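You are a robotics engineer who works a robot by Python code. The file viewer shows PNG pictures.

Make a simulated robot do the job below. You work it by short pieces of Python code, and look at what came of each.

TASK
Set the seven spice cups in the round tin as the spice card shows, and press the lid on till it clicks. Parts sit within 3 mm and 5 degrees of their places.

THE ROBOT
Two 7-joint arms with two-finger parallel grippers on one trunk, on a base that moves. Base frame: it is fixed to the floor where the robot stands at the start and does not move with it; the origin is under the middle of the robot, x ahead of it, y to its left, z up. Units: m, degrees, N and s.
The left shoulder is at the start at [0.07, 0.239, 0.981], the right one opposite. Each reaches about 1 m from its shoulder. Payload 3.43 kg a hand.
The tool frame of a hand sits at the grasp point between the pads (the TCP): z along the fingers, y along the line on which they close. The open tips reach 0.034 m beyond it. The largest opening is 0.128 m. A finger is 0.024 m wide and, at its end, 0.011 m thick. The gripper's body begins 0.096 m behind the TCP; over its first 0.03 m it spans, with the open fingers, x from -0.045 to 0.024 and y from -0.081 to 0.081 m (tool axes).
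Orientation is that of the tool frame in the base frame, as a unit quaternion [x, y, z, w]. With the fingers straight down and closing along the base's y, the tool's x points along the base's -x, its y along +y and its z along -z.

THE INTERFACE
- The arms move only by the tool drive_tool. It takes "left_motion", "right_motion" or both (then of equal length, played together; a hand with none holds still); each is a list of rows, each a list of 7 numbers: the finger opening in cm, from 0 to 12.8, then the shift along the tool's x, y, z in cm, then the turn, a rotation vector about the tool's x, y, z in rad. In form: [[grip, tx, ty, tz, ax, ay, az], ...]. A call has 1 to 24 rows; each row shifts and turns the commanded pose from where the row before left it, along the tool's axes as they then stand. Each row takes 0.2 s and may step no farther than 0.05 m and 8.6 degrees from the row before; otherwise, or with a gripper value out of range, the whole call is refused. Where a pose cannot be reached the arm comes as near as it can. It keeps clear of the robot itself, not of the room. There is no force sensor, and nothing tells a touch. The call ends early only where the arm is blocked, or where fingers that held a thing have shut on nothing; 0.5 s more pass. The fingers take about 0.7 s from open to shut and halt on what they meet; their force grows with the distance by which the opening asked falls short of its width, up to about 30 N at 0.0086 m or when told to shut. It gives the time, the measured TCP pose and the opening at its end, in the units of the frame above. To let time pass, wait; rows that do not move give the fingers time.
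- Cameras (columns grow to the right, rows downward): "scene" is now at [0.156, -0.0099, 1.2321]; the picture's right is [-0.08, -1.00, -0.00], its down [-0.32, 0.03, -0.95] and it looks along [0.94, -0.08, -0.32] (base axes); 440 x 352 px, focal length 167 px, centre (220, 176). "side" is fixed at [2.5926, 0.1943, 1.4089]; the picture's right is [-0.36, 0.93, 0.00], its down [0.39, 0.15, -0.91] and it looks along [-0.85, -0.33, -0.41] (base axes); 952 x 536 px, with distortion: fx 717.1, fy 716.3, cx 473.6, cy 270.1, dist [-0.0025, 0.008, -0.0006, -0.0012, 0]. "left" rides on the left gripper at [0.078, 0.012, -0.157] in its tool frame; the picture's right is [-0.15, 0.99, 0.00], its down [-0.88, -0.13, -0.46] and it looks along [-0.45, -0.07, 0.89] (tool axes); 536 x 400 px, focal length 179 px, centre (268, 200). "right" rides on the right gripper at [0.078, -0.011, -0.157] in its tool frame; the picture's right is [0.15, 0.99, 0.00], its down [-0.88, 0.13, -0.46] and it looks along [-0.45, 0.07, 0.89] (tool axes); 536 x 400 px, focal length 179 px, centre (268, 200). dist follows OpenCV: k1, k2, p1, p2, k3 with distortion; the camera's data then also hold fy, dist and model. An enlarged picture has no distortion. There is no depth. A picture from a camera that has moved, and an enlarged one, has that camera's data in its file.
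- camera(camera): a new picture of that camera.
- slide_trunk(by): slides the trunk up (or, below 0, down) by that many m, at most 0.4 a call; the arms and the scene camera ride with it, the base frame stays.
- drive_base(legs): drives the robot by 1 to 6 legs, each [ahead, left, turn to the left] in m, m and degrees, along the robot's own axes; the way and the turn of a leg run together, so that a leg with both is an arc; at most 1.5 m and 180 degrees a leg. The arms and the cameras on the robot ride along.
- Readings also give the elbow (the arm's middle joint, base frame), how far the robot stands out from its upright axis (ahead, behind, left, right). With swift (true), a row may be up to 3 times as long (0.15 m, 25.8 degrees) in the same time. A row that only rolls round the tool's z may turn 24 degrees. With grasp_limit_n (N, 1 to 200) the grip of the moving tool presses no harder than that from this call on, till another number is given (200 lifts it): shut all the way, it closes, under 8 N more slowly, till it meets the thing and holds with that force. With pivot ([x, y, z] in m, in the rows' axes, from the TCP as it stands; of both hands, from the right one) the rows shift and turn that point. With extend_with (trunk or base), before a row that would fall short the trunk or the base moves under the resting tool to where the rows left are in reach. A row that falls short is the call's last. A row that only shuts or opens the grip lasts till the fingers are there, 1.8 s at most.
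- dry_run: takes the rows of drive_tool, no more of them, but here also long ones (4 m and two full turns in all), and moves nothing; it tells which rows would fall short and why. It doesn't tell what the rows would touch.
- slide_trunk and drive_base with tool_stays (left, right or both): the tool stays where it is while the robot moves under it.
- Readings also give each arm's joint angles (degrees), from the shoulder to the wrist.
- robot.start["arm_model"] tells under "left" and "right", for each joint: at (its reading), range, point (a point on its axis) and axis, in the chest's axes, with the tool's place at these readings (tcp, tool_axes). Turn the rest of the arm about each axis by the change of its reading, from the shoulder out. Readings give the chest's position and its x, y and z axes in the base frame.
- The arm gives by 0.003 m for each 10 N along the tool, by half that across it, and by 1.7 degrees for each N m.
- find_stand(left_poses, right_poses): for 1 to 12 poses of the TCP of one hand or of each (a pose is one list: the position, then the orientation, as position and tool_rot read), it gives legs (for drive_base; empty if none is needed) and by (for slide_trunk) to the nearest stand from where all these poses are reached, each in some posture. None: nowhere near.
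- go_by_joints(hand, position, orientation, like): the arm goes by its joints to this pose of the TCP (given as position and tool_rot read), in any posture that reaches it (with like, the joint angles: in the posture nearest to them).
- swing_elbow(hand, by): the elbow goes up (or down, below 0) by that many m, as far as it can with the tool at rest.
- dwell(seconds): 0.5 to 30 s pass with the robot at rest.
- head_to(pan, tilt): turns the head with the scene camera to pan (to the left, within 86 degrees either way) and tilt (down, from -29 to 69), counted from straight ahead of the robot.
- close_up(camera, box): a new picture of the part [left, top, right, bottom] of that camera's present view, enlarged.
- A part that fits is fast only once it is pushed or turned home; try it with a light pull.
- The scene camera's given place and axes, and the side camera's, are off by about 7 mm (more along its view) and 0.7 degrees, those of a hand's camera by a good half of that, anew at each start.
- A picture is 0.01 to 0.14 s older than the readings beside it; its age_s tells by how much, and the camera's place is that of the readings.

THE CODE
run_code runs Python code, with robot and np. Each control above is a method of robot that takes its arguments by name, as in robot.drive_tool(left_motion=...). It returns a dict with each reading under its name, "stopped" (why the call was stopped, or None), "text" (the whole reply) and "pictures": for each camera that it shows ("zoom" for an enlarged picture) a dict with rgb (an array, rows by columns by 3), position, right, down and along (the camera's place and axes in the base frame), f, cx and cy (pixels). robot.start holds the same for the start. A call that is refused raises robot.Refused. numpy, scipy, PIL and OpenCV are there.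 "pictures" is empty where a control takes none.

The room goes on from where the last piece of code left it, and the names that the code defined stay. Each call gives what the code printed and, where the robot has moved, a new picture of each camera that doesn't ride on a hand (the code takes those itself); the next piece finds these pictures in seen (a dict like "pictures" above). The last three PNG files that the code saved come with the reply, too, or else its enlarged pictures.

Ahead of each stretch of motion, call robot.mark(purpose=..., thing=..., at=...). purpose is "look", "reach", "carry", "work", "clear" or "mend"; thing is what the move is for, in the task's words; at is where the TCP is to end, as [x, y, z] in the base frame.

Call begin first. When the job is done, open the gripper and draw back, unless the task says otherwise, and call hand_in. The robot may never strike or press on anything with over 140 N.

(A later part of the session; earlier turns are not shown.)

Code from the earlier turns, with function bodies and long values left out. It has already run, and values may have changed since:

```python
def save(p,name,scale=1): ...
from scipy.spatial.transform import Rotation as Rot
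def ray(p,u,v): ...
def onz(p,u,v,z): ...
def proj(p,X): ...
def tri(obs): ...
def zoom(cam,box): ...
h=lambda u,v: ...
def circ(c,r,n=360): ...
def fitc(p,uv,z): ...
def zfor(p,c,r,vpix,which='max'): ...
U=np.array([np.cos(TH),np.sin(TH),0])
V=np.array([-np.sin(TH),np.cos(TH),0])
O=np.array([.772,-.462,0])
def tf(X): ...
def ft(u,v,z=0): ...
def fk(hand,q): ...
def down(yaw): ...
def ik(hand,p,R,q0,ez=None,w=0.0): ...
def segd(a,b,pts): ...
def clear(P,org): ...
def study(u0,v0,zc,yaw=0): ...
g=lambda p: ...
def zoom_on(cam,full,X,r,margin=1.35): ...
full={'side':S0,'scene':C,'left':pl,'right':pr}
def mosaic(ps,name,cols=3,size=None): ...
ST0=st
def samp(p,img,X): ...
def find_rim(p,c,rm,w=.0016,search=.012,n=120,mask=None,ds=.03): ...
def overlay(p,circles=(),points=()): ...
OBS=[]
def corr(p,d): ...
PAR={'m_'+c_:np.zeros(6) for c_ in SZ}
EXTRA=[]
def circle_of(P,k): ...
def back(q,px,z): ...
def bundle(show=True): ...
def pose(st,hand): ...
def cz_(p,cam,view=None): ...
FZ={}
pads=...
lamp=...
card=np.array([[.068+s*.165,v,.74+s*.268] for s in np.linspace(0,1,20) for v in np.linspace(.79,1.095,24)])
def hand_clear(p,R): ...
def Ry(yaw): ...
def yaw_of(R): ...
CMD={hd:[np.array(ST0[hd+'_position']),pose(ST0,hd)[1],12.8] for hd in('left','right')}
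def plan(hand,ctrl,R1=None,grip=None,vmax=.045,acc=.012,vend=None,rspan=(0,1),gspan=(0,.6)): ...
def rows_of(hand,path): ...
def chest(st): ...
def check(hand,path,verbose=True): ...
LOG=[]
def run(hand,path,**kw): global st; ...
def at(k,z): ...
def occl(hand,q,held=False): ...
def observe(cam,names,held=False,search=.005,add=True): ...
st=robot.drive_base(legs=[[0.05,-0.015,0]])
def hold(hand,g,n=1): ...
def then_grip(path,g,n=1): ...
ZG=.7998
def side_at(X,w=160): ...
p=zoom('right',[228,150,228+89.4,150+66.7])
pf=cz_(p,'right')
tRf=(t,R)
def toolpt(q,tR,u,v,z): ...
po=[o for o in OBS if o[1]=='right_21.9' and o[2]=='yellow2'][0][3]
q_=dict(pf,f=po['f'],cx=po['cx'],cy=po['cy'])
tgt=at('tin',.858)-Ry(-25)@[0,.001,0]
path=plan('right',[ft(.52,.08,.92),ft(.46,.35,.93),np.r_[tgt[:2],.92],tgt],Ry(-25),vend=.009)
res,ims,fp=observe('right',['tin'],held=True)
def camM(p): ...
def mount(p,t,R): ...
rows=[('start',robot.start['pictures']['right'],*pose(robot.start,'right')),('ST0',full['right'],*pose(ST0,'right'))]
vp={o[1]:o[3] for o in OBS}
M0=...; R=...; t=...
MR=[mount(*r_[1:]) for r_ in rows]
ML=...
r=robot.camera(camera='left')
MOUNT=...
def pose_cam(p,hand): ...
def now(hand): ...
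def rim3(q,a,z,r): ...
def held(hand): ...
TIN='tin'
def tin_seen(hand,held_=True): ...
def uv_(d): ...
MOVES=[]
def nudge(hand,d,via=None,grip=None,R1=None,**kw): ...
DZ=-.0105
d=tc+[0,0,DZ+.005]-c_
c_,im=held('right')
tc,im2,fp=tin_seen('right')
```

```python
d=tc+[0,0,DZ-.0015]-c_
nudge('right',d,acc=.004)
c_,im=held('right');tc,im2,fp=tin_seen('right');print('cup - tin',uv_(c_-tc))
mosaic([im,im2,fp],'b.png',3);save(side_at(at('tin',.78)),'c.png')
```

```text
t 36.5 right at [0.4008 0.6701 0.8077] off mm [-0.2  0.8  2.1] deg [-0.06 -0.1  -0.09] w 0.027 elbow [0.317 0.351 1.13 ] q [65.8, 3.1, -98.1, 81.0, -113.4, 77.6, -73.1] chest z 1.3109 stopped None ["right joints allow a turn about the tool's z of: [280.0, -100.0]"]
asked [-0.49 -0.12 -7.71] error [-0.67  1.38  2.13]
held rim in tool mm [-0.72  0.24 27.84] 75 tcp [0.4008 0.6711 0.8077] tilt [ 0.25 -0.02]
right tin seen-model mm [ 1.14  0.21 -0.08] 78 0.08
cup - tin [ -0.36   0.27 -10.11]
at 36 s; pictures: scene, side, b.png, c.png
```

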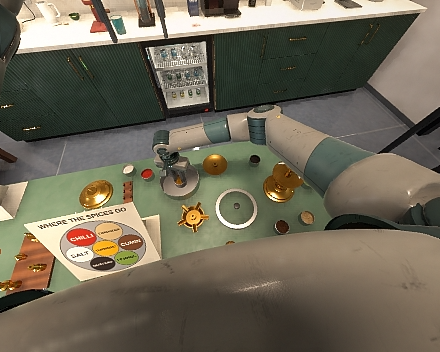

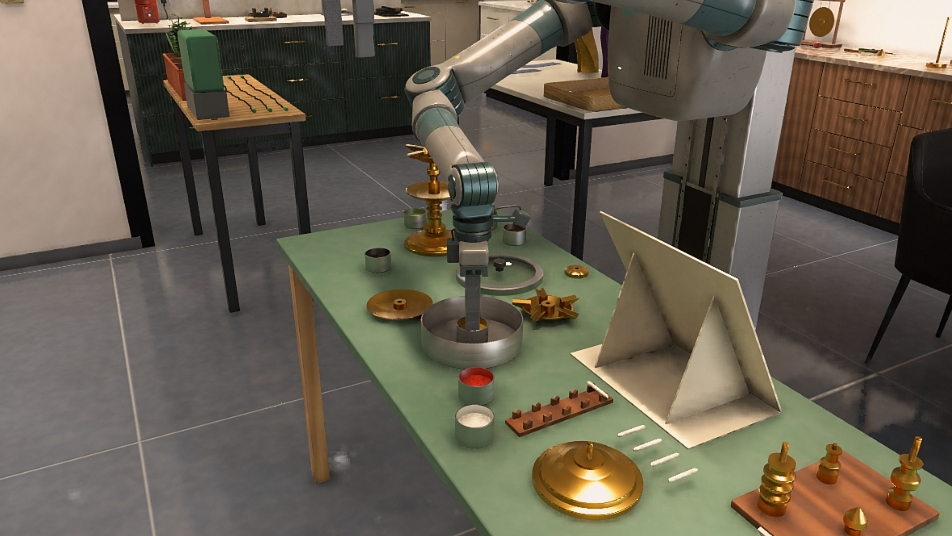

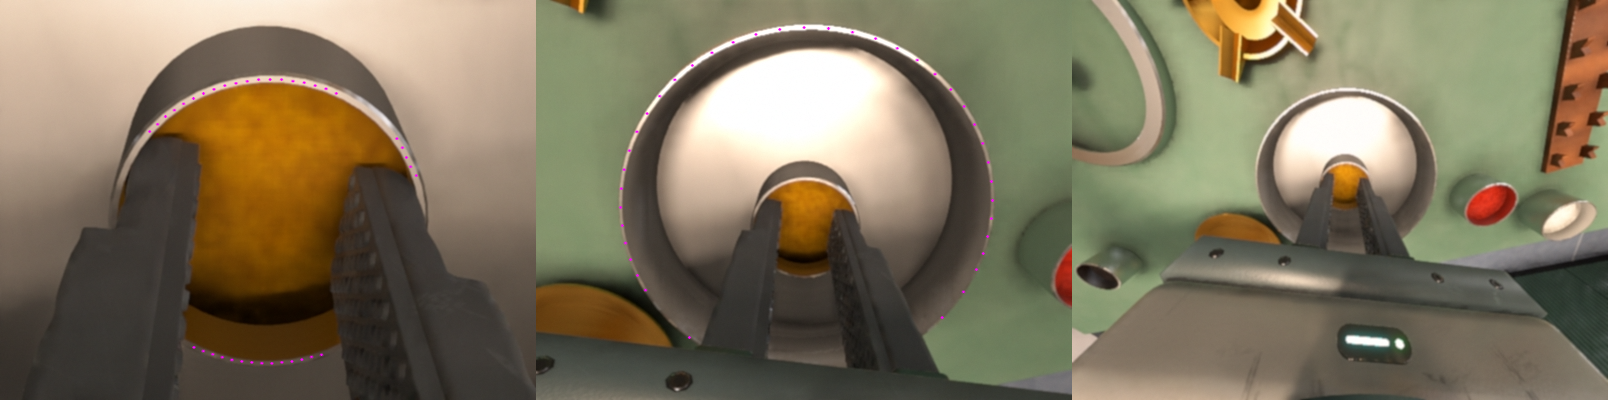

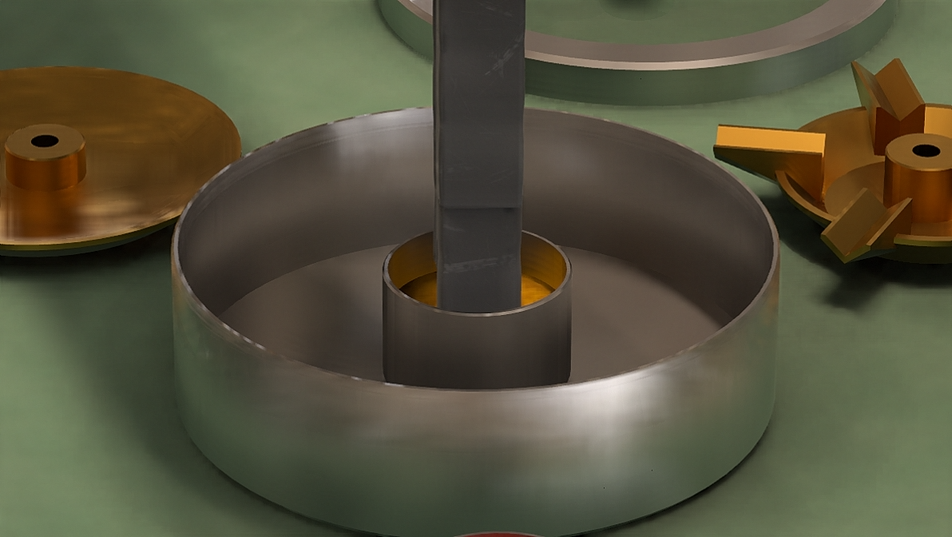

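```python
RING=.0598;A0=np.radians(0.35)
ANG={'brown':0,'tan':60,'red':120,'white':180,'black':240,'green':300}
def slot(k,z=0):
    a=np.radians(ANG[k])+A0;return RING*(np.sin(a)*U-np.cos(a)*V)+np.array([0,0,z])
def dest(k,z): return at(TIN,z)+slot(k)
def sim(hand,legs,swing=0):
    cp,cR=chest(st);q=np.array(st[hand+'_joint angles']);keep=[np.copy(x) for x in CMD[hand]]
    if swing:
        t,R,P=fk(hand,q)
        for s in np.linspace(0,swing,5): q,e,_=ik(hand,t,R,q,P[3][2]+s,1.)
    for name,ctrl,yaw in legs:
        path=plan(hand,ctrl,Ry(yaw));out=[];qs=[q];es=0
        for p,R,g_ in path:
            q,e,P=ik(hand,cR.T@(p-cp),cR.T@R,q);P=np.array([tf(cp+cR@x) for x in P]);out.append([*hand_clear(p,R),*clear(P,0)]);qs.append(q);es=max(es,e)
        print(name,len(path),np.min(out,0).round(3),'elb',P[3].round(2),q.round(0),'maxstep',np.abs(np.diff(qs,axis=0)).max().round(0),'q4max',np.max(qs,0)[3].round(0),round(es,4));CMD[hand]=list(path[-1])
    CMD[hand]=[keep[0],keep[1],float(keep[2])]
ZH=.82;ZP=.862;ZC=.91
legs=[('to black',[at('tin',ZC),at('black',ZC)+.02*U,at('black',.8)],-25),
('black in',[at('black',ZC),dest('black',ZC),dest('black',.807)],-25),
('to brown',[dest('black',.88),at('brown',.88),at('brown',.8)],-10),
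('brown in',[at('brown',.88),dest('brown',ZC),dest('brown',.807)],-25),
('to tan',[dest('brown',.88),ft(.09,.42,.87),at('tan',.86)-.01*U,at('tan',.8)],0),
('tan in',[at('tan',.88)-.01*U,ft(.09,.42,.88),dest('tan',ZC),dest('tan',.807)],-25),
('to green',[dest('tan',ZC),ft(.49,.25,ZC),ft(.42,.03,ZC),at('green',.88)-.02*V,at('green',.8)],-50),
('green in',[at('green',.88)-.02*V,ft(.42,.03,ZC),ft(.49,.25,ZC),dest('green',ZC),dest('green',.807)],-25),
('to lid',[dest('green',.88),ft(.216,.438,.88),ft(.216,.438,.795)],-25)]
for sw in(0,.12): print(sw);sim('right',legs,sw)
```

```text
0
to black 15 [0.027 0.102 0.017 0.161] elb [0.22 0.06 1.18] [  66.   46.  -97.   92. -109.   67. -104.] maxstep 5.0 q4max 102.0 0.0
black in 16 [0.031 0.042 0.021 0.102] elb [0.31 0.37 1.12] [  64.    1.  -99.   85. -116.   79.  -66.] maxstep 5.0 q4max 108.0 0.0
to brown 16 [0.051 0.041 0.026 0.104] elb [-0.17  0.05  1.01] [ -24.   45.  -19.  142. -151.   98. -126.] maxstep 60.0 q4max 144.0 0.0187
brown in 16 [ 0.039  0.139 -0.022  0.199] elb [0.23 0.32 1.01] [  43.    7.  -65.   87. -138.  100.  -91.] maxstep 13.0 q4max 144.0 0.0166
to tan 19 [ 0.045  0.138 -0.041  0.2  ] elb [-0.17 -0.03  1.13] [ -38.   62.   -3.  133. -136.   77. -141.] maxstep 16.0 q4max 144.0 0.0349
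tan in 21 [ 0.048  0.141 -0.025  0.219] elb [0.26 0.36 1.04] [  49.    2.  -67.   73. -135.   94.  -95.] maxstep 17.0 q4max 144.0 0.0415
to green 23 [ 0.     0.161 -0.052  0.22 ] elb [-0.02 -0.06  1.19] [  15.   75.  -47.  107. -115.   65. -100.] maxstep 6.0 q4max 109.0 0.0
green in 23 [ 0.     0.085 -0.05   0.144] elb [0.23 0.32 1.01] [  43.    7.  -71.   93. -137.  100.  -82.] maxstep 7.0 q4max 109.0 0.0
to lid 11 [ 0.077  0.085 -0.025  0.145] elb [0.12 0.12 1.  ] [  30.   36.  -70.  126. -140.   99.  -79.] maxstep 8.0 q4max 131.0 0.0
0.12
to black 15 [0.027 0.102 0.062 0.161] elb [0.28 0.1  1.28] [  89.   37. -136.   92.  -94.   43.  -99.] maxstep 5.0 q4max 102.0 0.0
black in 16 [0.031 0.042 0.065 0.102] elb [0.35 0.43 1.24] [  83.   -8. -127.   85.  -95.   54.  -59.] maxstep 6.0 q4max 108.0 0.0
to brown 16 [0.051 0.041 0.069 0.104] elb [-0.17  0.05  1.01] [ -24.   45.  -19.  142. -151.   98. -126.] maxstep 94.0 q4max 144.0 0.0187
brown in 16 [ 0.039  0.139 -0.022  0.199] elb [0.23 0.32 1.01] [  43.    7.  -65.   87. -138.  100.  -91.] maxstep 13.0 q4max 144.0 0.0166
to tan 19 [ 0.045  0.138 -0.041  0.2  ] elb [-0.17 -0.03  1.13] [ -38.   63.   -3.  133. -136.   77. -141.] maxstep 16.0 q4max 144.0 0.0349
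tan in 21 [ 0.048  0.141 -0.025  0.219] elb [0.26 0.36 1.04] [  49.    2.  -67.   73. -135.   94.  -95.] maxstep 17.0 q4max 144.0 0.0415
to green 23 [ 0.     0.161 -0.052  0.22 ] elb [-0.02 -0.06  1.19] [  15.   75.  -47.  107. -115.   65. -100.] maxstep 6.0 q4max 109.0 0.0
green in 23 [ 0.     0.085 -0.05   0.144] elb [0.23 0.32 1.01] [  43.    7.  -71.   93. -137.  100.  -82.] maxstep 7.0 q4max 109.0 0.0
to lid 11 [ 0.077  0.085 -0.025  0.145] elb [0.12 0.12 1.  ] [  30.   36.  -70.  126. -140.   99.  -79.] maxstep 8.0 q4max 131.0 0.0
at 36 s; pictures: none, as the robot has not moved
```

```python
BOX=[((-.045,-.069,-.15),(.026,.069,-.096)),((0.02,-.035,-.19),(.101,.012,-.137)),((-.029,-.029,-.096),(.029,.029,.064))]
def hand_clear(p,R):
    out=[]
    for o in(lamp,card):
        X=(O+np.outer(o[:,0],U)+np.outer(o[:,1],V)+np.outer(o[:,2],[0,0,1])-p)@R
        if HAND=='left': X=X*[1,-1,1]
        d=[np.linalg.norm(np.maximum(np.maximum(np.array(lo)-X,X-np.array(hi)),0),axis=1).min() for lo,hi in BOX]
        d+=[segd(np.array([0,0,-.15]),np.array([0,0,-.22]),X)-.04,np.linalg.norm(X-[0,0,-.237],axis=1).min()-.06]
        out.append(min(d))
    return out
HAND='right'
for k in('black','green','tan','brown'):
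    print(k,[(y,round(min(hand_clear(at(k,z),Ry(y))[0] for z in(.8,.82,.84)),3).item(),round(min(hand_clear(at(k,z),Ry(y))[0] for z in(.86,.88,.9)),3).item()) for y in range(-90,21,10)])
for k in('black','green','tan','brown'):
    print(k,'card',[(y,round(min(hand_clear(dest(k,z),Ry(y))[1] for z in(.8,.84,.88)),3).item()) for y in range(-90,21,10)])
legs=[('to black',[at('tin',ZC),at('black',ZC)+.02*U,at('black',.8)],-20),
('black in',[at('black',ZC)+.01*U,dest('black',ZC),dest('black',.807)],-20),
('to green',[dest('black',ZC),ft(.47,.28,.93),ft(.42,.03,.9),at('green',.86)-.03*V,at('green',.8)],-50),
('green in',[at('green',.86)-.03*V,ft(.42,.03,.9),ft(.47,.28,.93),dest('green',ZC),dest('green',.807)],-25)]
for sw in(0,.12): print(sw);sim('right',legs,sw)
```

```text
black [(-90, 0.025, 0.025), (-80, 0.032, 0.032), (-70, 0.036, 0.036), (-60, 0.037, 0.037), (-50, 0.034, 0.034), (-40, 0.032, 0.032), (-30, 0.037, 0.037), (-20, 0.042, 0.046), (-10, 0.029, 0.034), (0, 0.013, 0.023), (10, 0.0, 0.018), (20, 0.004, 0.019)]
green [(-90, 0.0, 0.017), (-80, 0.0, 0.017), (-70, 0.0, 0.017), (-60, 0.0, 0.017), (-50, 0.013, 0.021), (-40, 0.02, 0.024), (-30, 0.019, 0.019), (-20, 0.019, 0.019), (-10, 0.017, 0.017), (0, 0.013, 0.013), (10, 0.018, 0.018), (20, 0.013, 0.013)]
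tan [(-90, 0.043, 0.054), (-80, 0.046, 0.051), (-70, 0.044, 0.044), (-60, 0.041, 0.041), (-50, 0.038, 0.045), (-40, 0.035, 0.045), (-30, 0.037, 0.048), (-20, 0.043, 0.044), (-10, 0.047, 0.047), (0, 0.055, 0.055), (10, 0.066, 0.066), (20, 0.068, 0.068)]
brown [(-90, 0.042, 0.042), (-80, 0.037, 0.037), (-70, 0.04, 0.04), (-60, 0.049, 0.049), (-50, 0.06, 0.06), (-40, 0.068, 0.068), (-30, 0.073, 0.073), (-20, 0.073, 0.074), (-10, 0.072, 0.072), (0, 0.066, 0.066), (10, 0.057, 0.057), (20, 0.046, 0.046)]
black card [(-90, 0.08), (-80, 0.064), (-70, 0.049), (-60, 0.041), (-50, 0.043), (-40, 0.046), (-30, 0.046), (-20, 0.051), (-10, 0.064), (0, 0.08), (10, 0.083), (20, 0.077)]
green card [(-90, 0.095), (-80, 0.086), (-70, 0.083), (-60, 0.088), (-50, 0.089), (-40, 0.09), (-30, 0.096), (-20, 0.108), (-10, 0.123), (0, 0.122), (10, 0.117), (20, 0.117)]
tan card [(-90, 0.192), (-80, 0.177), (-70, 0.167), (-60, 0.161), (-50, 0.16), (-40, 0.164), (-30, 0.165), (-20, 0.166), (-10, 0.172), (0, 0.182), (10, 0.196), (20, 0.196)]
brown card [(-90, 0.155), (-80, 0.145), (-70, 0.14), (-60, 0.141), (-50, 0.145), (-40, 0.145), (-30, 0.148), (-20, 0.155), (-10, 0.167), (0, 0.181), (10, 0.175), (20, 0.173)]
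0
to black 15 [0.042 0.106 0.018 0.161] elb [0.22 0.06 1.18] [  66.   46.  -97.   92. -109.   67. -109.] maxstep 5.0 q4max 102.0 0.0
black in 16 [0.043 0.052 0.022 0.102] elb [0.31 0.37 1.12] [  64.    1. -100.   85. -115.   79.  -71.] maxstep 5.0 q4max 107.0 0.0
to green 24 [0.013 0.052 0.057 0.104] elb [ 0.02 -0.07  1.24] [  57.   78.  -99.  107. -111.   54.  -94.] maxstep 6.0 q4max 108.0 0.0
green in 23 [0.015 0.101 0.051 0.144] elb [0.31 0.31 1.12] [  64.    9.  -99.   93. -117.   79.  -66.] maxstep 6.0 q4max 108.0 0.0
0.12
to black 15 [0.042 0.106 0.062 0.161] elb [0.28 0.1  1.28] [  89.   37. -136.   92.  -94.   43. -104.] maxstep 5.0 q4max 102.0 0.0
black in 16 [0.043 0.052 0.066 0.102] elb [0.35 0.43 1.24] [  84.   -8. -127.   85.  -95.   54.  -64.] maxstep 6.0 q4max 107.0 0.0
to green 24 [0.013 0.052 0.057 0.104] elb [ 0.07 -0.06  1.29] [  93.   73. -143.  107. -108.   42.  -88.] maxstep 6.0 q4max 108.0 0.0
green in 23 [0.015 0.101 0.064 0.144] elb [0.35 0.37 1.25] [  84.   -0. -127.   93. -100.   53.  -57.] maxstep 6.0 q4max 108.0 0.0
at 36 s; pictures: none, as the robot has not moved
```

```python
def sync(hand):
    t,R=now(hand);t2,R2=pose(st,hand);CMD[hand][0]=.65*t+.35*t2
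def release_path(hand,ctrl,R1=None,**kw):
    first=hold(hand,1.6);CMD[hand][2]=1.6
    return first+plan(hand,ctrl,R1,**kw)
robot.mark(purpose='clear',thing='turmeric cup',at=at('tin',.87).tolist())
sync('right');p0=CMD['right'][0]
run('right',release_path('right',[np.r_[p0[:2],.87]]))
PAR['floor']=np.array([3.5]);PAR['yellow_in']=PAR['tin'].copy()
res,ims,fp=observe('right',['yellow_in','tin','red','black']);print('placed',uv_(np.r_[res['yellow_in'][:2]-res['tin'][:2],0]))
observe('side',['yellow_in'])
robot.mark(purpose='reach',thing='mustard cup',at=at('black',ZG).tolist())
st=robot.swing_elbow(hand='right',by=.12);print(tf(st['right_elbow']),st['right_joint angles'],tf(st['right_position']),st['stopped'],st['time_s'])
res,ims,fp=observe('right',['yellow_in','tin','red','black']);print('placed',uv_(np.r_[res['yellow_in'][:2]-res['tin'][:2],0]))
bundle(['m_right','m_left','cup','tin','tinzr','yellow_in','floor','black'])
mosaic(ims[:2]+[fp],'b.png')
```

```text
t 38.4 right at [0.4006 0.6708 0.8679] off mm [-0.1  0.2 -2.1] deg [-0.06 -0.1  -0.09] w 0.017 elbow [0.328 0.342 1.157] q [70.4, 4.4, -95.6, 87.1, -109.8, 82.1, -70.3] chest z 1.3109 stopped None ["right joints allow a turn about the tool's z of: [270.0, -100.0]"]
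right yellow_in seen-model mm [-0.02  0.86 -0.18] 68 0.08
right tin seen-model mm [ 0.06  0.44 -0.33] 91 0.07
right red seen-model mm [-0.76  0.44 -0.11] 107 0.11
right black seen-model mm [ 0.59 -0.69  0.01] 119 0.1
placed [-0.34  0.27  0.  ]
side yellow_in seen-model mm [-0.92  0.12 -0.23] 83 0.13
[0.35414494 0.38689008 1.2865    ] [88.9, -2.2, -122.4, 86.8, -89.7, 57.6, -66.0] [0.40073227 0.67137913 0.868     ] None 40.0
right yellow_in seen-model mm [ 0.69  2.24 -0.2 ] 67 0.08
right tin seen-model mm [ 0.72  1.91 -0.55] 82 0.07
right red seen-model mm [-0.19  1.5  -0.15] 105 0.13
right black seen-model mm [ 1.93  2.92 -0.18] 115 0.1
placed [-0.24  0.23  0.  ]
cost 182.7
m_left [-1.72 -3.7  -2.54 -0.46 -7.09  3.96] +- [0.3 0.5 1.2 1.6 1.3 1.1]
m_right [-5.58 -1.28  5.83  1.22 -5.52 -2.7 ] +- [0.2 0.4 1.2 1.4 0.8 0.8]
black [1281.88 -543.6 ] +- [0.4 0.5]
tin [1516.81 -225.77] +- [0.4 0.5]
cup [775.5   27.83] +- [1.1 0. ]
tinzr [789.39  91.1 ] +- [1.2 0.1]
floor [3.91] +- [0.2]
yellow_in [1516.75 -225.25] +- [0.4 0.5]
at 40 s; pictures: scene, side, b.png
```

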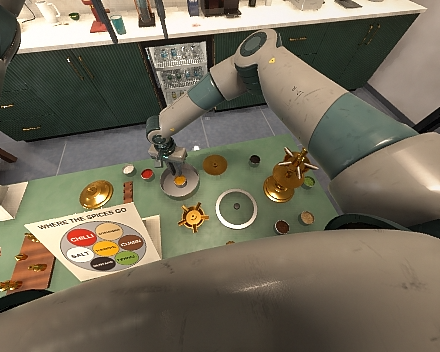

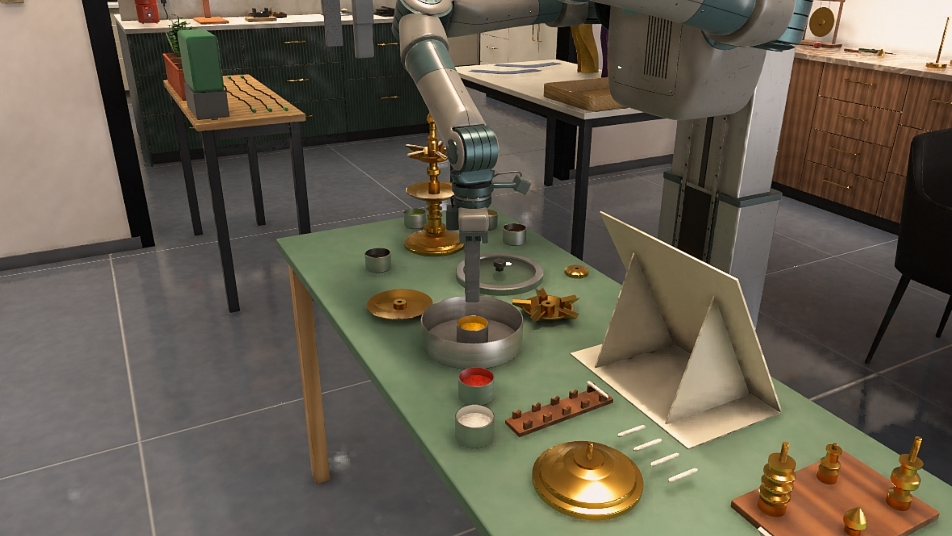

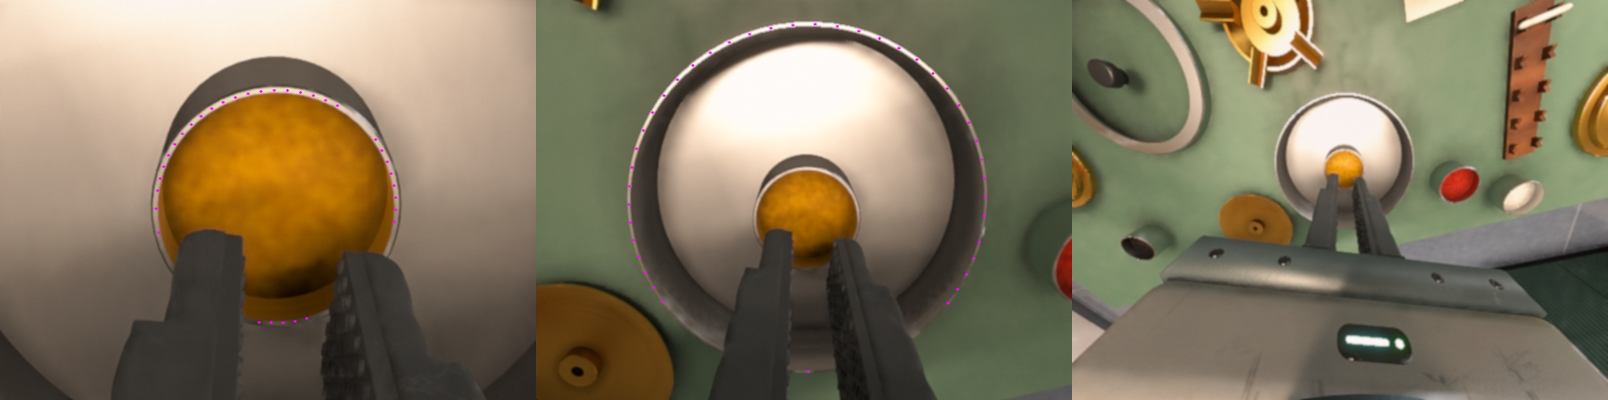

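```python
sync('right');CMD['right'][1]=pose(st,'right')[1]
path=plan('right',[ft(.46,.36,.875),at('black',.86),at('black',.822)],Ry(-20),vend=.009)
print(np.min([hand_clear(p,R) for p,R,_ in path],0))
run('right',path)
def over(hand,k):
    res,ims,fp=observe(hand,[k],add=False);t,R=pose_cam(fp,hand);c0,r_=circle_of(PAR,k)
    c3=rim3(cz_(fp,hand),res[k],c0[2],r_);c=(c3+np.r_[res[k][:2],c0[2]])/2
    d=c-(t+R@[0,0,.0235]);print('to go',uv_(d),'rim z by size',c3[2].round(4),'tilt',np.degrees(R[:2,2]).round(2))
    mosaic([ims[0],fp],'b.png',2);return d
d=over('right','black')
```

```text
[0.04256536 0.10963805]
t 44.1 right at [0.4374 0.276  0.8208] off mm [ 0.6 -1.5 -1.2] deg [0.06 0.1  0.16] w 0.017 elbow [0.261 0.075 1.267] q [85.8, 42.1, -125.1, 94.9, -97.8, 52.6, -104.2] chest z 1.311 stopped None ["right joints allow a turn about the tool's z of: [280.0, -60.0]"]
right black seen-model mm [-0.13  0.19 -0.17] 71 0.1
to go [ -2.2    0.12 -20.89] rim z by size 0.7743 tilt [-0.17  0.17]
at 44 s; pictures: scene, side, b.png
```

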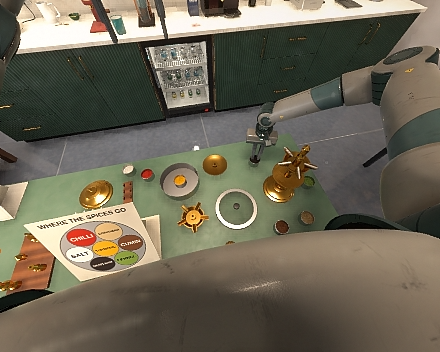

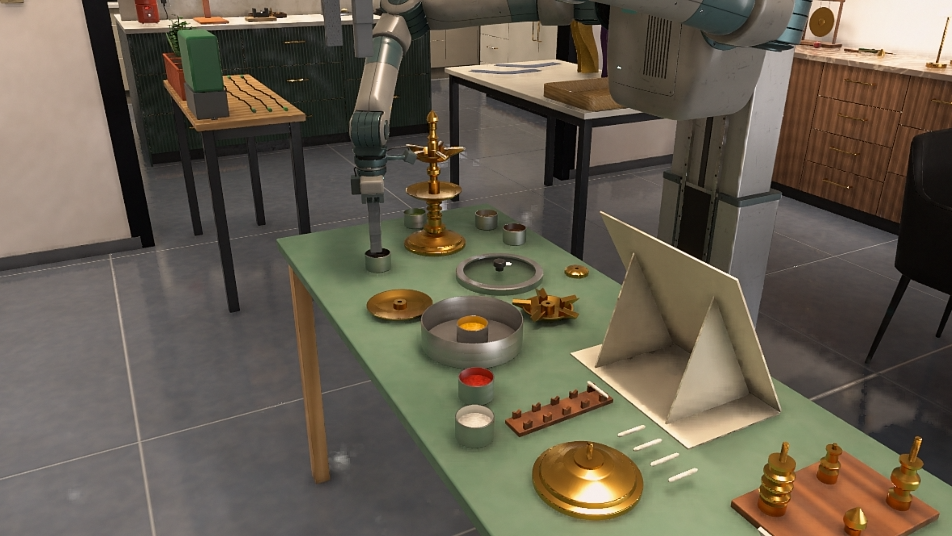

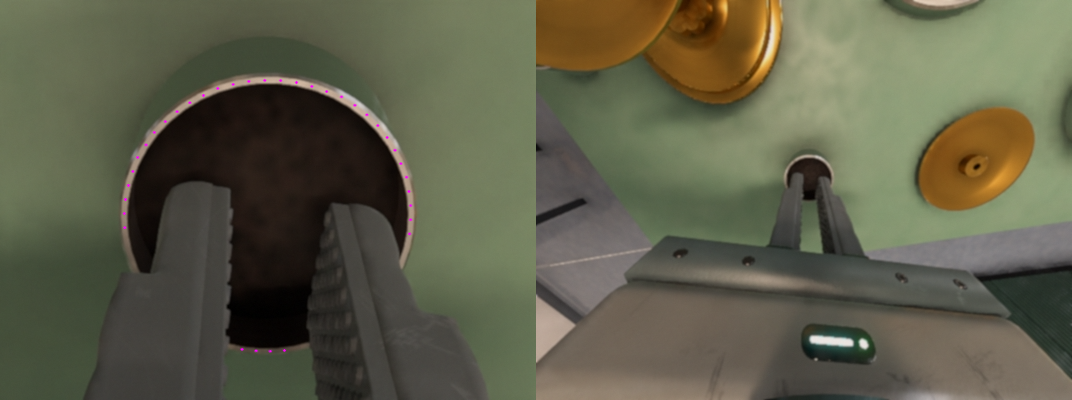

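```python
nudge('right',d,via=[d*[1,1,.3]],grip=3.3,acc=.008,vend=.005)
c_,im=held('right');mosaic([im,side_at(at('black',.79))],'b.png',2)
```

```text
t 49.9 right at [0.4344 0.2761 0.8009] off mm [-1.7  0.6  2.5] deg [-0.08  0.31  0.16] w 0.0269 elbow [0.256 0.078 1.246] q [82.0, 42.3, -122.3, 93.6, -100.6, 53.3, -104.0] chest z 1.3103 stopped None ["right joints allow a turn about the tool's z of: [280.0, -70.0]"]
asked [ -2.2    0.12 -20.89] error [-1.18 -0.14  3.65]
held rim in tool mm [-0.93  0.08 24.85] 79 tcp [0.4349 0.2766 0.802 ] tilt [-0.21 -0.19]
at 52 s; pictures: scene, side, b.png
```

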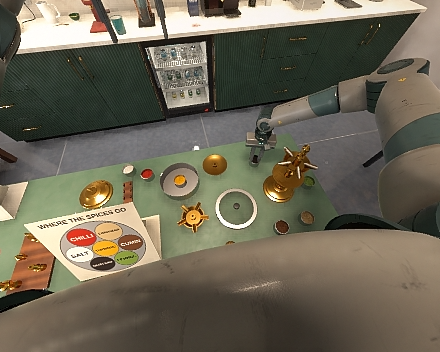

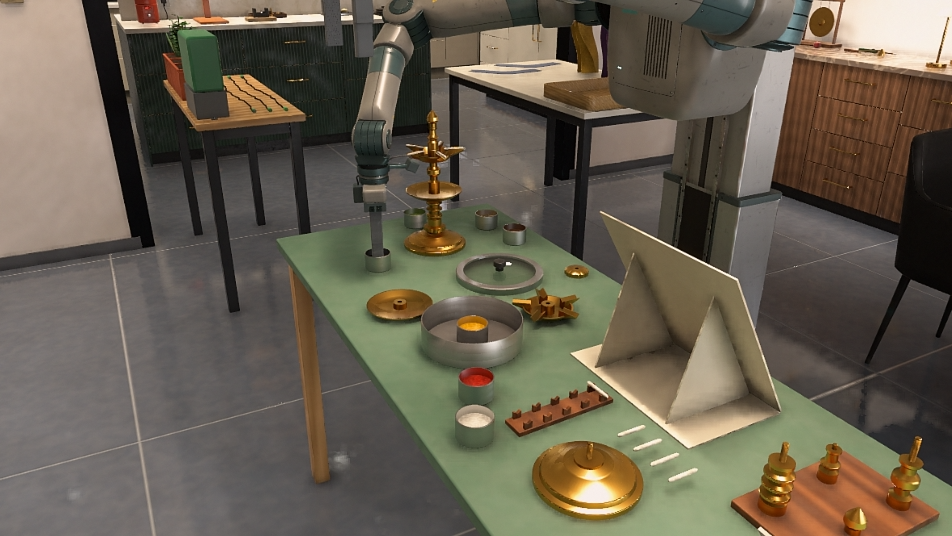

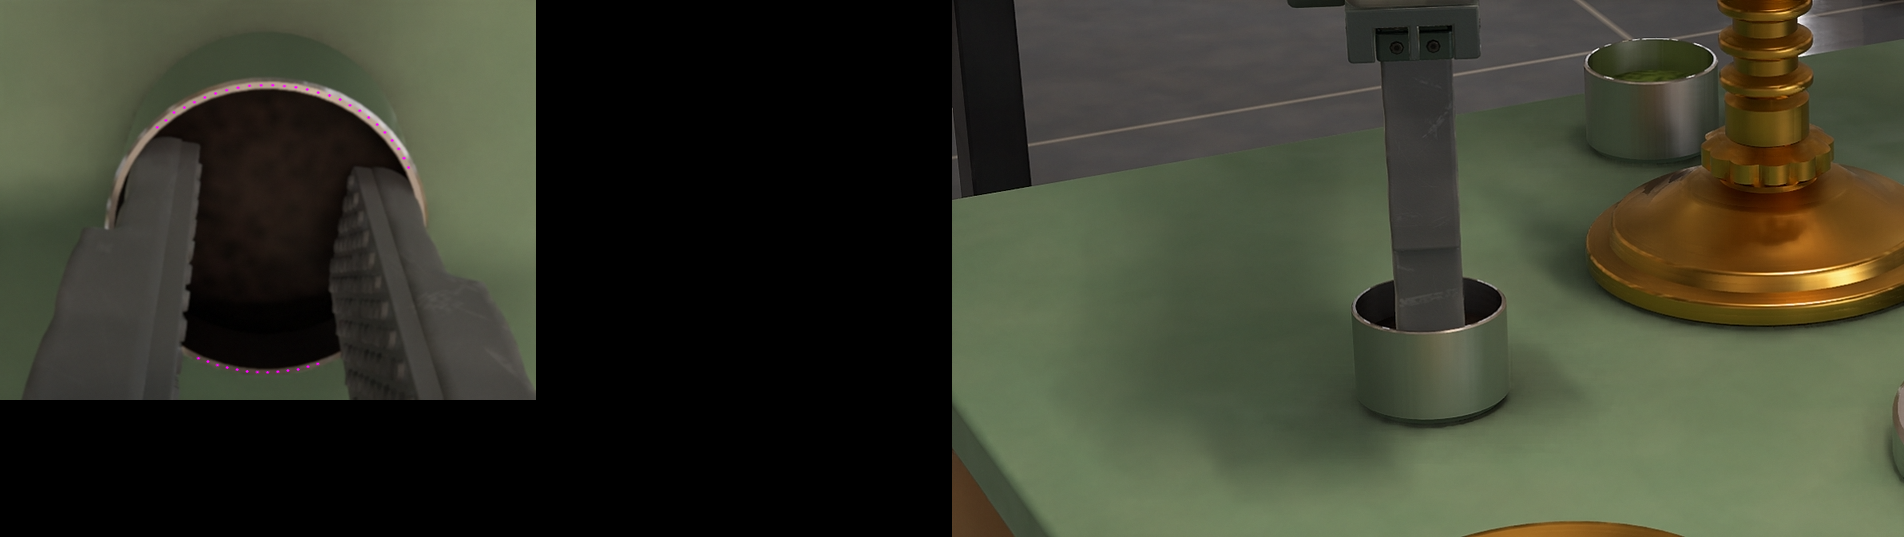

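```python
HOFF={'right':np.array([-.0007,.0002,0]),'left':np.zeros(3)}
def hover_at(hand,k,yaw,z=.858): return dest(k,z)-Ry(yaw)@HOFF[hand]
robot.mark(purpose='carry',thing='mustard cup',at=dest('black',.806).tolist())
sync('right');p0=CMD['right'][0];tg=hover_at('right','black',-15)
path=plan('right',[np.r_[p0[:2],.895]+.008*U,np.r_[tg[:2],.905],tg],Ry(-15),acc=.01,vend=.007,rspan=(.4,.9))
print(np.min([hand_clear(p,R) for p,R,_ in path],0),len(path))
run('right',path)
PLACED=['yellow']
def measure(hand,k,others=None):
    c_,im=held(hand);tc,im2,fp=tin_seen(hand);print('cup - slot',uv_(c_-tc-slot(k)))
    mosaic([im,im2,fp],'b.png',3);save(side_at(at(TIN,.79)),'c.png');return c_,tc
c_,tc=measure('right','black')
res,ims,fp=observe('right',['yellow_in','red'],held=True,add=False)
```

```text
[0.04221644 0.05636206] 16
t 58.0 right at [0.3477 0.6995 0.8561] off mm [-1.   0.2 -1.9] deg [0.16 0.05 0.04] w 0.0269 elbow [0.348 0.392 1.237] q [81.4, -2.4, -114.2, 91.2, -100.0, 66.5, -68.1] chest z 1.3111 stopped None ["right joints allow a turn about the tool's z of: [270.0, -100.0]"]
held rim in tool mm [-1.24  0.03 25.5 ] 79 tcp [0.3484 0.6995 0.8564] tilt [-0.08  0.21]
right tin seen-model mm [-0.18 -0.54 -0.26] 61 0.1
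cup - slot [-0.27 -0.16 41.85]
right yellow_in seen-model mm [ 5.96 -0.04 -5.95] 19 0.09
right red seen-model mm [-0.55 -0.91 -0.07] 106 0.12
at 64 s; pictures: scene, side, b.png, c.png
```

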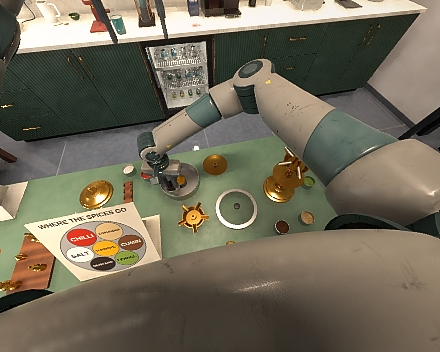

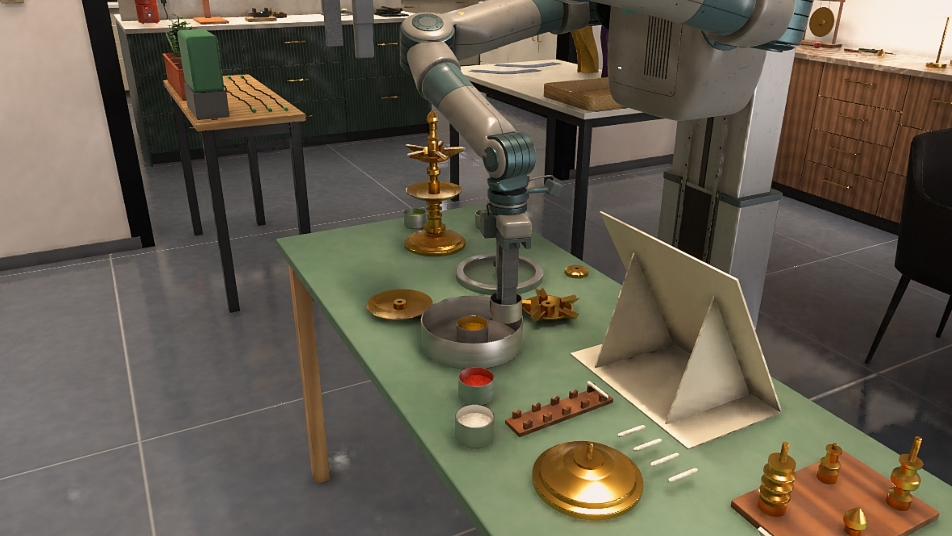

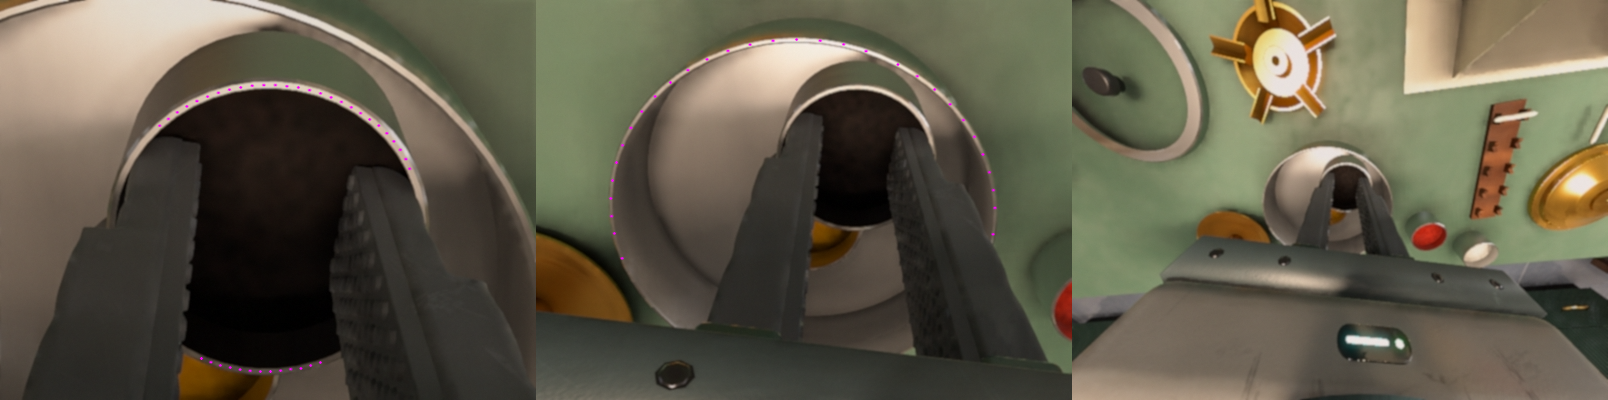

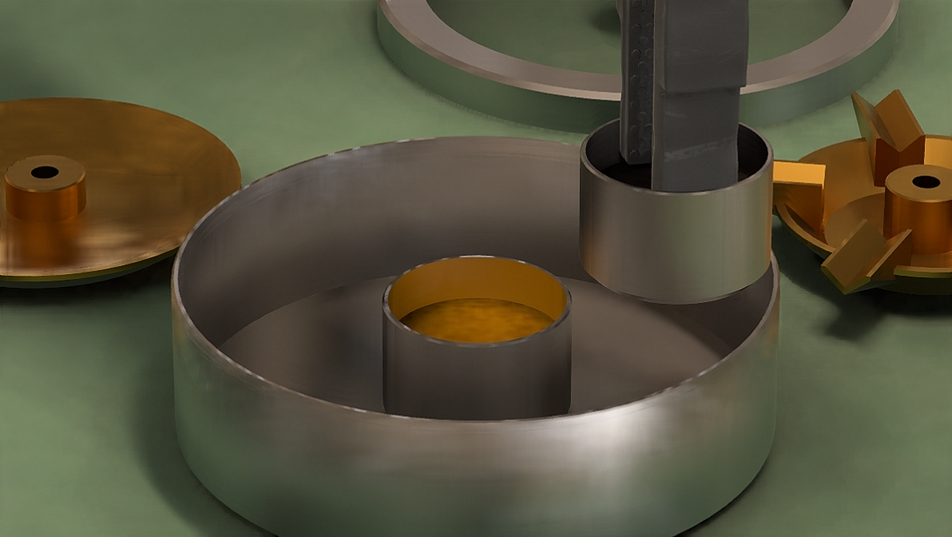

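```python
DZ=-.010
def lower(hand,k,c_,tc,extra=.002,bias=np.zeros(3)):
    d=tc+slot(k,DZ-extra)-c_+bias
    nudge(hand,d,via=[d*[1,1,.04]],acc=.006,vend=.004,vmax=.014)
lower('right','black',c_,tc)
c_,tc=measure('right','black')
```

```text
t 68.5 right at [0.3478 0.7007 0.8054] off mm [0.1 1.3 2.7] deg [0.21 0.15 0.04] w 0.0269 elbow [0.342 0.397 1.198] q [76.6, -3.5, -116.7, 86.1, -103.0, 63.9, -69.7] chest z 1.3112 stopped None ["right joints allow a turn about the tool's z of: [280.0, -100.0]"]
asked [  0.27   0.16 -53.85] error [-0.71  1.15  2.65]
held rim in tool mm [-1.21  0.06 25.75] 74 tcp [0.348  0.7009 0.8053] tilt [-0.12  0.08]
right tin seen-model mm [1.08 0.26 0.03] 53 0.14
cup - slot [-0.87 -0.35 -9.85]
at 73 s; pictures: scene, side, b.png, c.png
```

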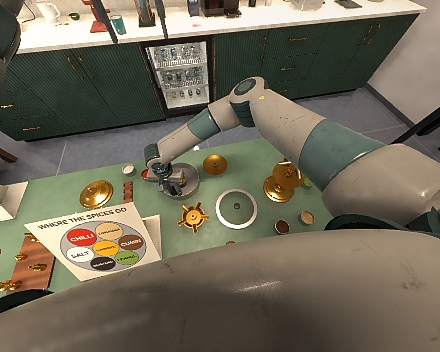

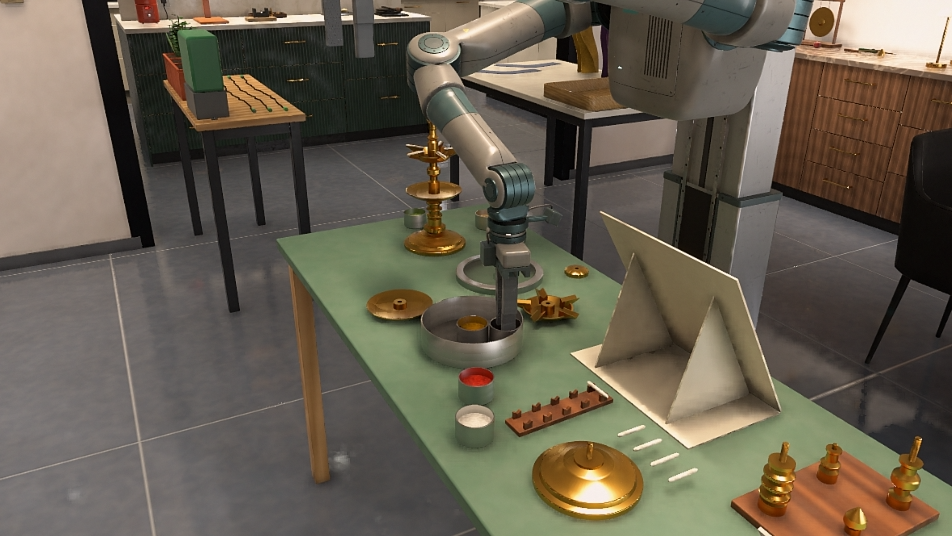

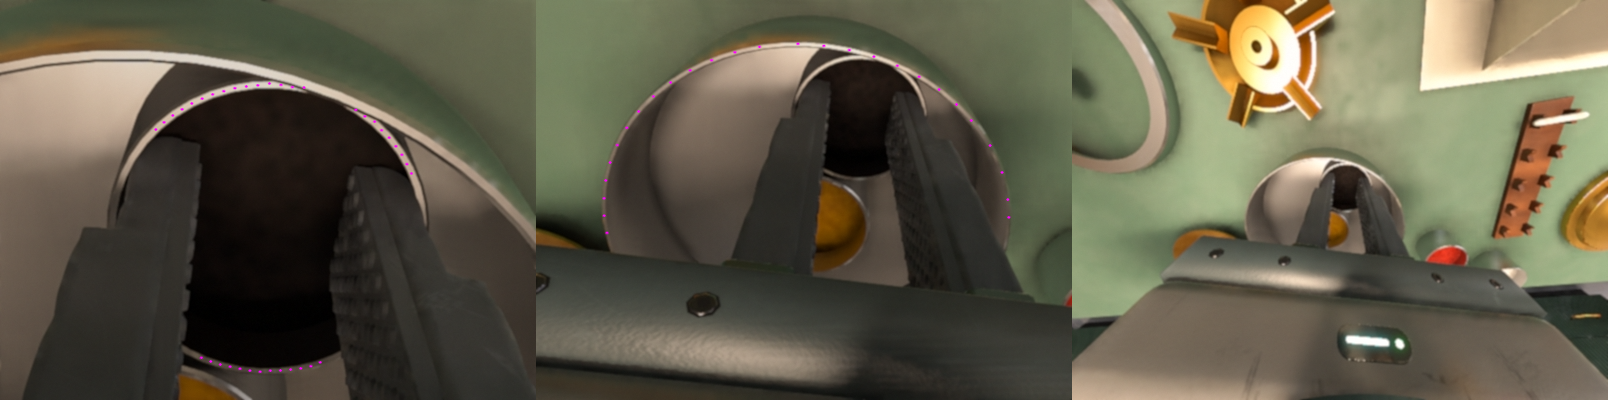

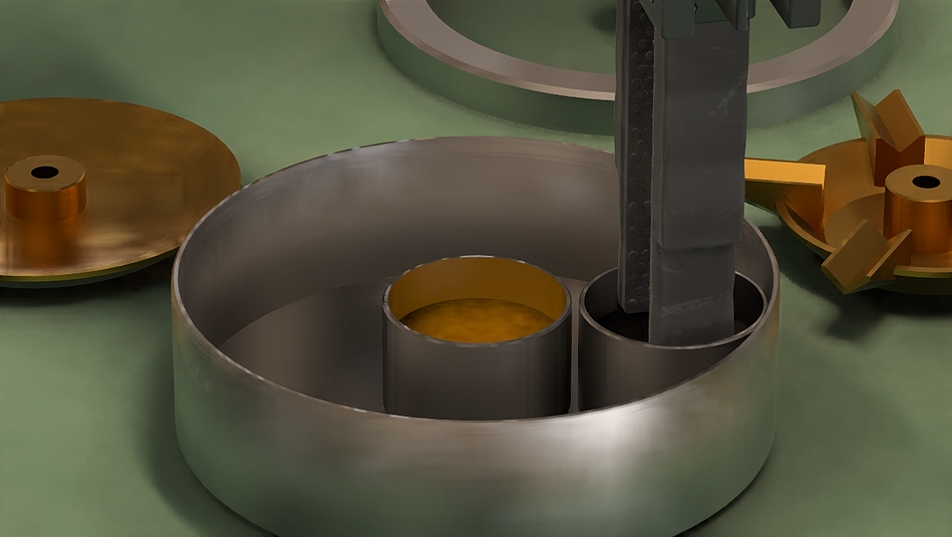

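```python
def let_go(hand,k,name,lean=np.zeros(3),z=.865):
    sync(hand);p0=CMD[hand][0];e=np.r_[p0[:2],z]+lean
    robot.mark(purpose='clear',thing=name+' cup',at=e.tolist())
    run(hand,release_path(hand,[np.r_[p0[:2],.835],np.r_[p0[:2],z-.005],e]))
    PAR[k+'_in']=dest(k,0)[:2]*1e3;PLACED.append(k)
def survey(cam,ks=None):
    ks=ks or PLACED
    res,ims,fp=observe(cam,[TIN]+[k+'_in' for k in ks],add=False,search=.004)
    for k in ks: print('  ==',cam,k,'off its place',uv_(np.r_[res[k+'_in'][:2]-res[TIN][:2],0]-(slot(k) if k in ANG else 0)))
    return ims
let_go('right','black','mustard')
ims=survey('right');survey('side');mosaic(ims,'b.png')
sync('right')
path=plan('right',[ft(.47,.3,.89),ft(.44,.02,.89),ft(.27,.005,.86),at('green',.822)],Ry(-40),vend=.007,rspan=(.1,.7));check('right',path)
```

```text
t 77.5 right at [0.3469 0.6993 0.8637] off mm [-1.6 -0.4 -1.3] deg [0.05 0.1  0.04] w 0.0157 elbow [0.35  0.391 1.239] q [81.8, -2.1, -113.6, 91.9, -99.8, 67.3, -67.9] chest z 1.3111 stopped None ["right joints allow a turn about the tool's z of: [270.0, -100.0]"]
right tin seen-model mm [-0.9   0.88 -0.17] 65 0.09
right yellow_in seen-model mm [-0.91  1.04  0.03] 36 0.07
right black_in seen-model mm [-1.4   1.34 -0.1 ] 77 0.11
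  == right yellow off its place [-0.5   0.47  0.  ]
  == right black off its place [-0.67  0.01  0.  ]
side tin seen-model mm [-0.11  0.04 -0.11] 106 0.12
side yellow_in seen-model mm [-0.23 -0.39 -0.2 ] 63 0.14
side black_in seen-model mm [-0.4   0.49  0.21] 94 0.12
  == side yellow off its place [-0.19 -0.05  0.  ]
  == side black off its place [-0.52  0.14  0.  ]
[0.349 0.691 0.864] -15 1.6 hand [0.344 0.065] arm [0.176 0.128] elb [0.35 0.38 1.24] [  82.   -1. -114.   92. -100.   67.  -69.] 0.0
[0.355 0.673 0.865] -15 1.6 hand [0.327 0.084] arm [0.169 0.143] elb [0.35 0.36 1.24] [  82.    1. -114.   94. -100.   66.  -69.] 0.0
[0.364 0.643 0.867] -15 1.6 hand [0.3   0.115] arm [0.16  0.169] elb [0.35 0.34 1.25] [  83.    5. -115.   96. -100.   66.  -71.] 0.0
[0.376 0.602 0.87 ] -16 1.6 hand [0.264 0.157] arm [0.15  0.206] elb [0.35 0.3  1.25] [  84.   10. -115.   99. -101.   65.  -73.] 0.0
[0.388 0.56  0.872] -18 1.6 hand [0.228 0.198] arm [0.143 0.245] elb [0.35 0.26 1.26] [  85.   15. -116.  100. -101.   64.  -74.] 0.0
[0.399 0.518 0.875] -20 1.6 hand [0.194 0.239] arm [0.141 0.285] elb [0.34 0.22 1.27] [  86.   20. -117.  102. -101.   63.  -76.] 0.0
[0.41  0.476 0.877] -22 1.6 hand [0.163 0.28 ] arm [0.13  0.326] elb [0.33 0.19 1.27] [  87.   25. -117.  102. -100.   63.  -78.] 0.0
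[0.42  0.434 0.88 ] -24 1.6 hand [0.138 0.321] arm [0.12  0.367] elb [0.31 0.16 1.28] [  87.   30. -118.  102.  -99.   62.  -81.] 0.0
[0.43  0.391 0.882] -26 1.6 hand [0.116 0.362] arm [0.111 0.408] elb [0.3  0.13 1.28] [  88.   34. -118.  102.  -98.   62.  -85.] 0.0
[0.439 0.349 0.884] -28 1.6 hand [0.083 0.403] arm [0.104 0.45 ] elb [0.28 0.1  1.29] [  88.   39. -119.  100.  -97.   61.  -88.] 0.0
[0.446 0.306 0.886] -30 1.6 hand [0.057 0.444] arm [0.099 0.491] elb [0.26 0.08 1.29] [  89.   42. -119.   99.  -96.   61.  -93.] 0.0
[0.452 0.263 0.888] -32 1.6 hand [0.053 0.484] arm [0.099 0.533] elb [0.24 0.06 1.29] [  89.   46. -119.   97.  -94.   60.  -97.] 0.0
[0.456 0.219 0.889] -34 1.6 hand [0.052 0.525] arm [0.104 0.556] elb [0.23 0.04 1.29] [  89.   50. -119.   94.  -93.   60. -101.] 0.0
[0.456 0.176 0.89 ] -36 1.6 hand [0.053 0.565] arm [0.112 0.556] elb [0.21 0.02 1.29] [  89.   53. -119.   91.  -91.   60. -106.] 0.0
[0.451 0.133 0.89 ] -38 1.6 hand [0.065 0.604] arm [0.124 0.556] elb [0.19 0.01 1.29] [  89.   56. -119.   89.  -90.   60. -110.] 0.0
[0.441 0.091 0.889] -40 1.6 hand [0.058 0.641] arm [0.138 0.556] elb [ 0.17 -0.01  1.29] [  89.   60. -119.   87.  -89.   60. -114.] 0.0
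[0.422 0.052 0.886] -40 1.6 hand [0.062 0.675] arm [0.152 0.556] elb [ 0.14 -0.03  1.29] [  89.   64. -120.   86.  -88.   59. -118.] 0.0
[0.39  0.023 0.881] -40 1.6 hand [0.061 0.699] arm [0.15  0.556] elb [ 0.11 -0.04  1.29] [  89.   69. -120.   88.  -89.   59. -121.] 0.0
[0.349 0.012 0.874] -40 1.6 hand [0.071 0.705] arm [0.139 0.556] elb [ 0.07 -0.06  1.29] [  89.   74. -122.   94.  -93.   57. -120.] 0.0
[0.312 0.014 0.864] -40 1.6 hand [0.065 0.702] arm [0.127 0.556] elb [ 0.04 -0.06  1.29] [  88.   78. -123.   99.  -97.   56. -117.] 0.0
[0.284 0.024 0.852] -40 1.6 hand [0.049 0.692] arm [0.113 0.556] elb [ 0.03 -0.07  1.29] [  87.   80. -124.  103. -100.   54. -113.] 0.0
[0.268 0.038 0.84 ] -40 1.6 hand [0.039 0.678] arm [0.099 0.556] elb [ 0.03 -0.07  1.29] [  85.   80. -125.  106. -104.   53. -109.] 0.0
[0.26  0.051 0.831] -40 1.6 hand [0.033 0.665] arm [0.086 0.556] elb [ 0.03 -0.07  1.28] [  84.   79. -125.  108. -106.   52. -106.] 0.0
[0.257 0.061 0.825] -40 1.6 hand [0.027 0.655] arm [0.074 0.556] elb [ 0.03 -0.07  1.28] [  83.   79. -126.  109. -108.   51. -103.] 0.0
[0.256 0.064 0.822] -40 1.6 hand [0.023 0.652] arm [0.07  0.556] elb [ 0.04 -0.07  1.28] [  83.   78. -126.  109. -109.   51. -102.] 0.0
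25 rows; least clearance hand lamp/card, arm lamp/card [0.023 0.065 0.07  0.128]
every row is in reach
at 78 s; pictures: scene, side, b.png
```

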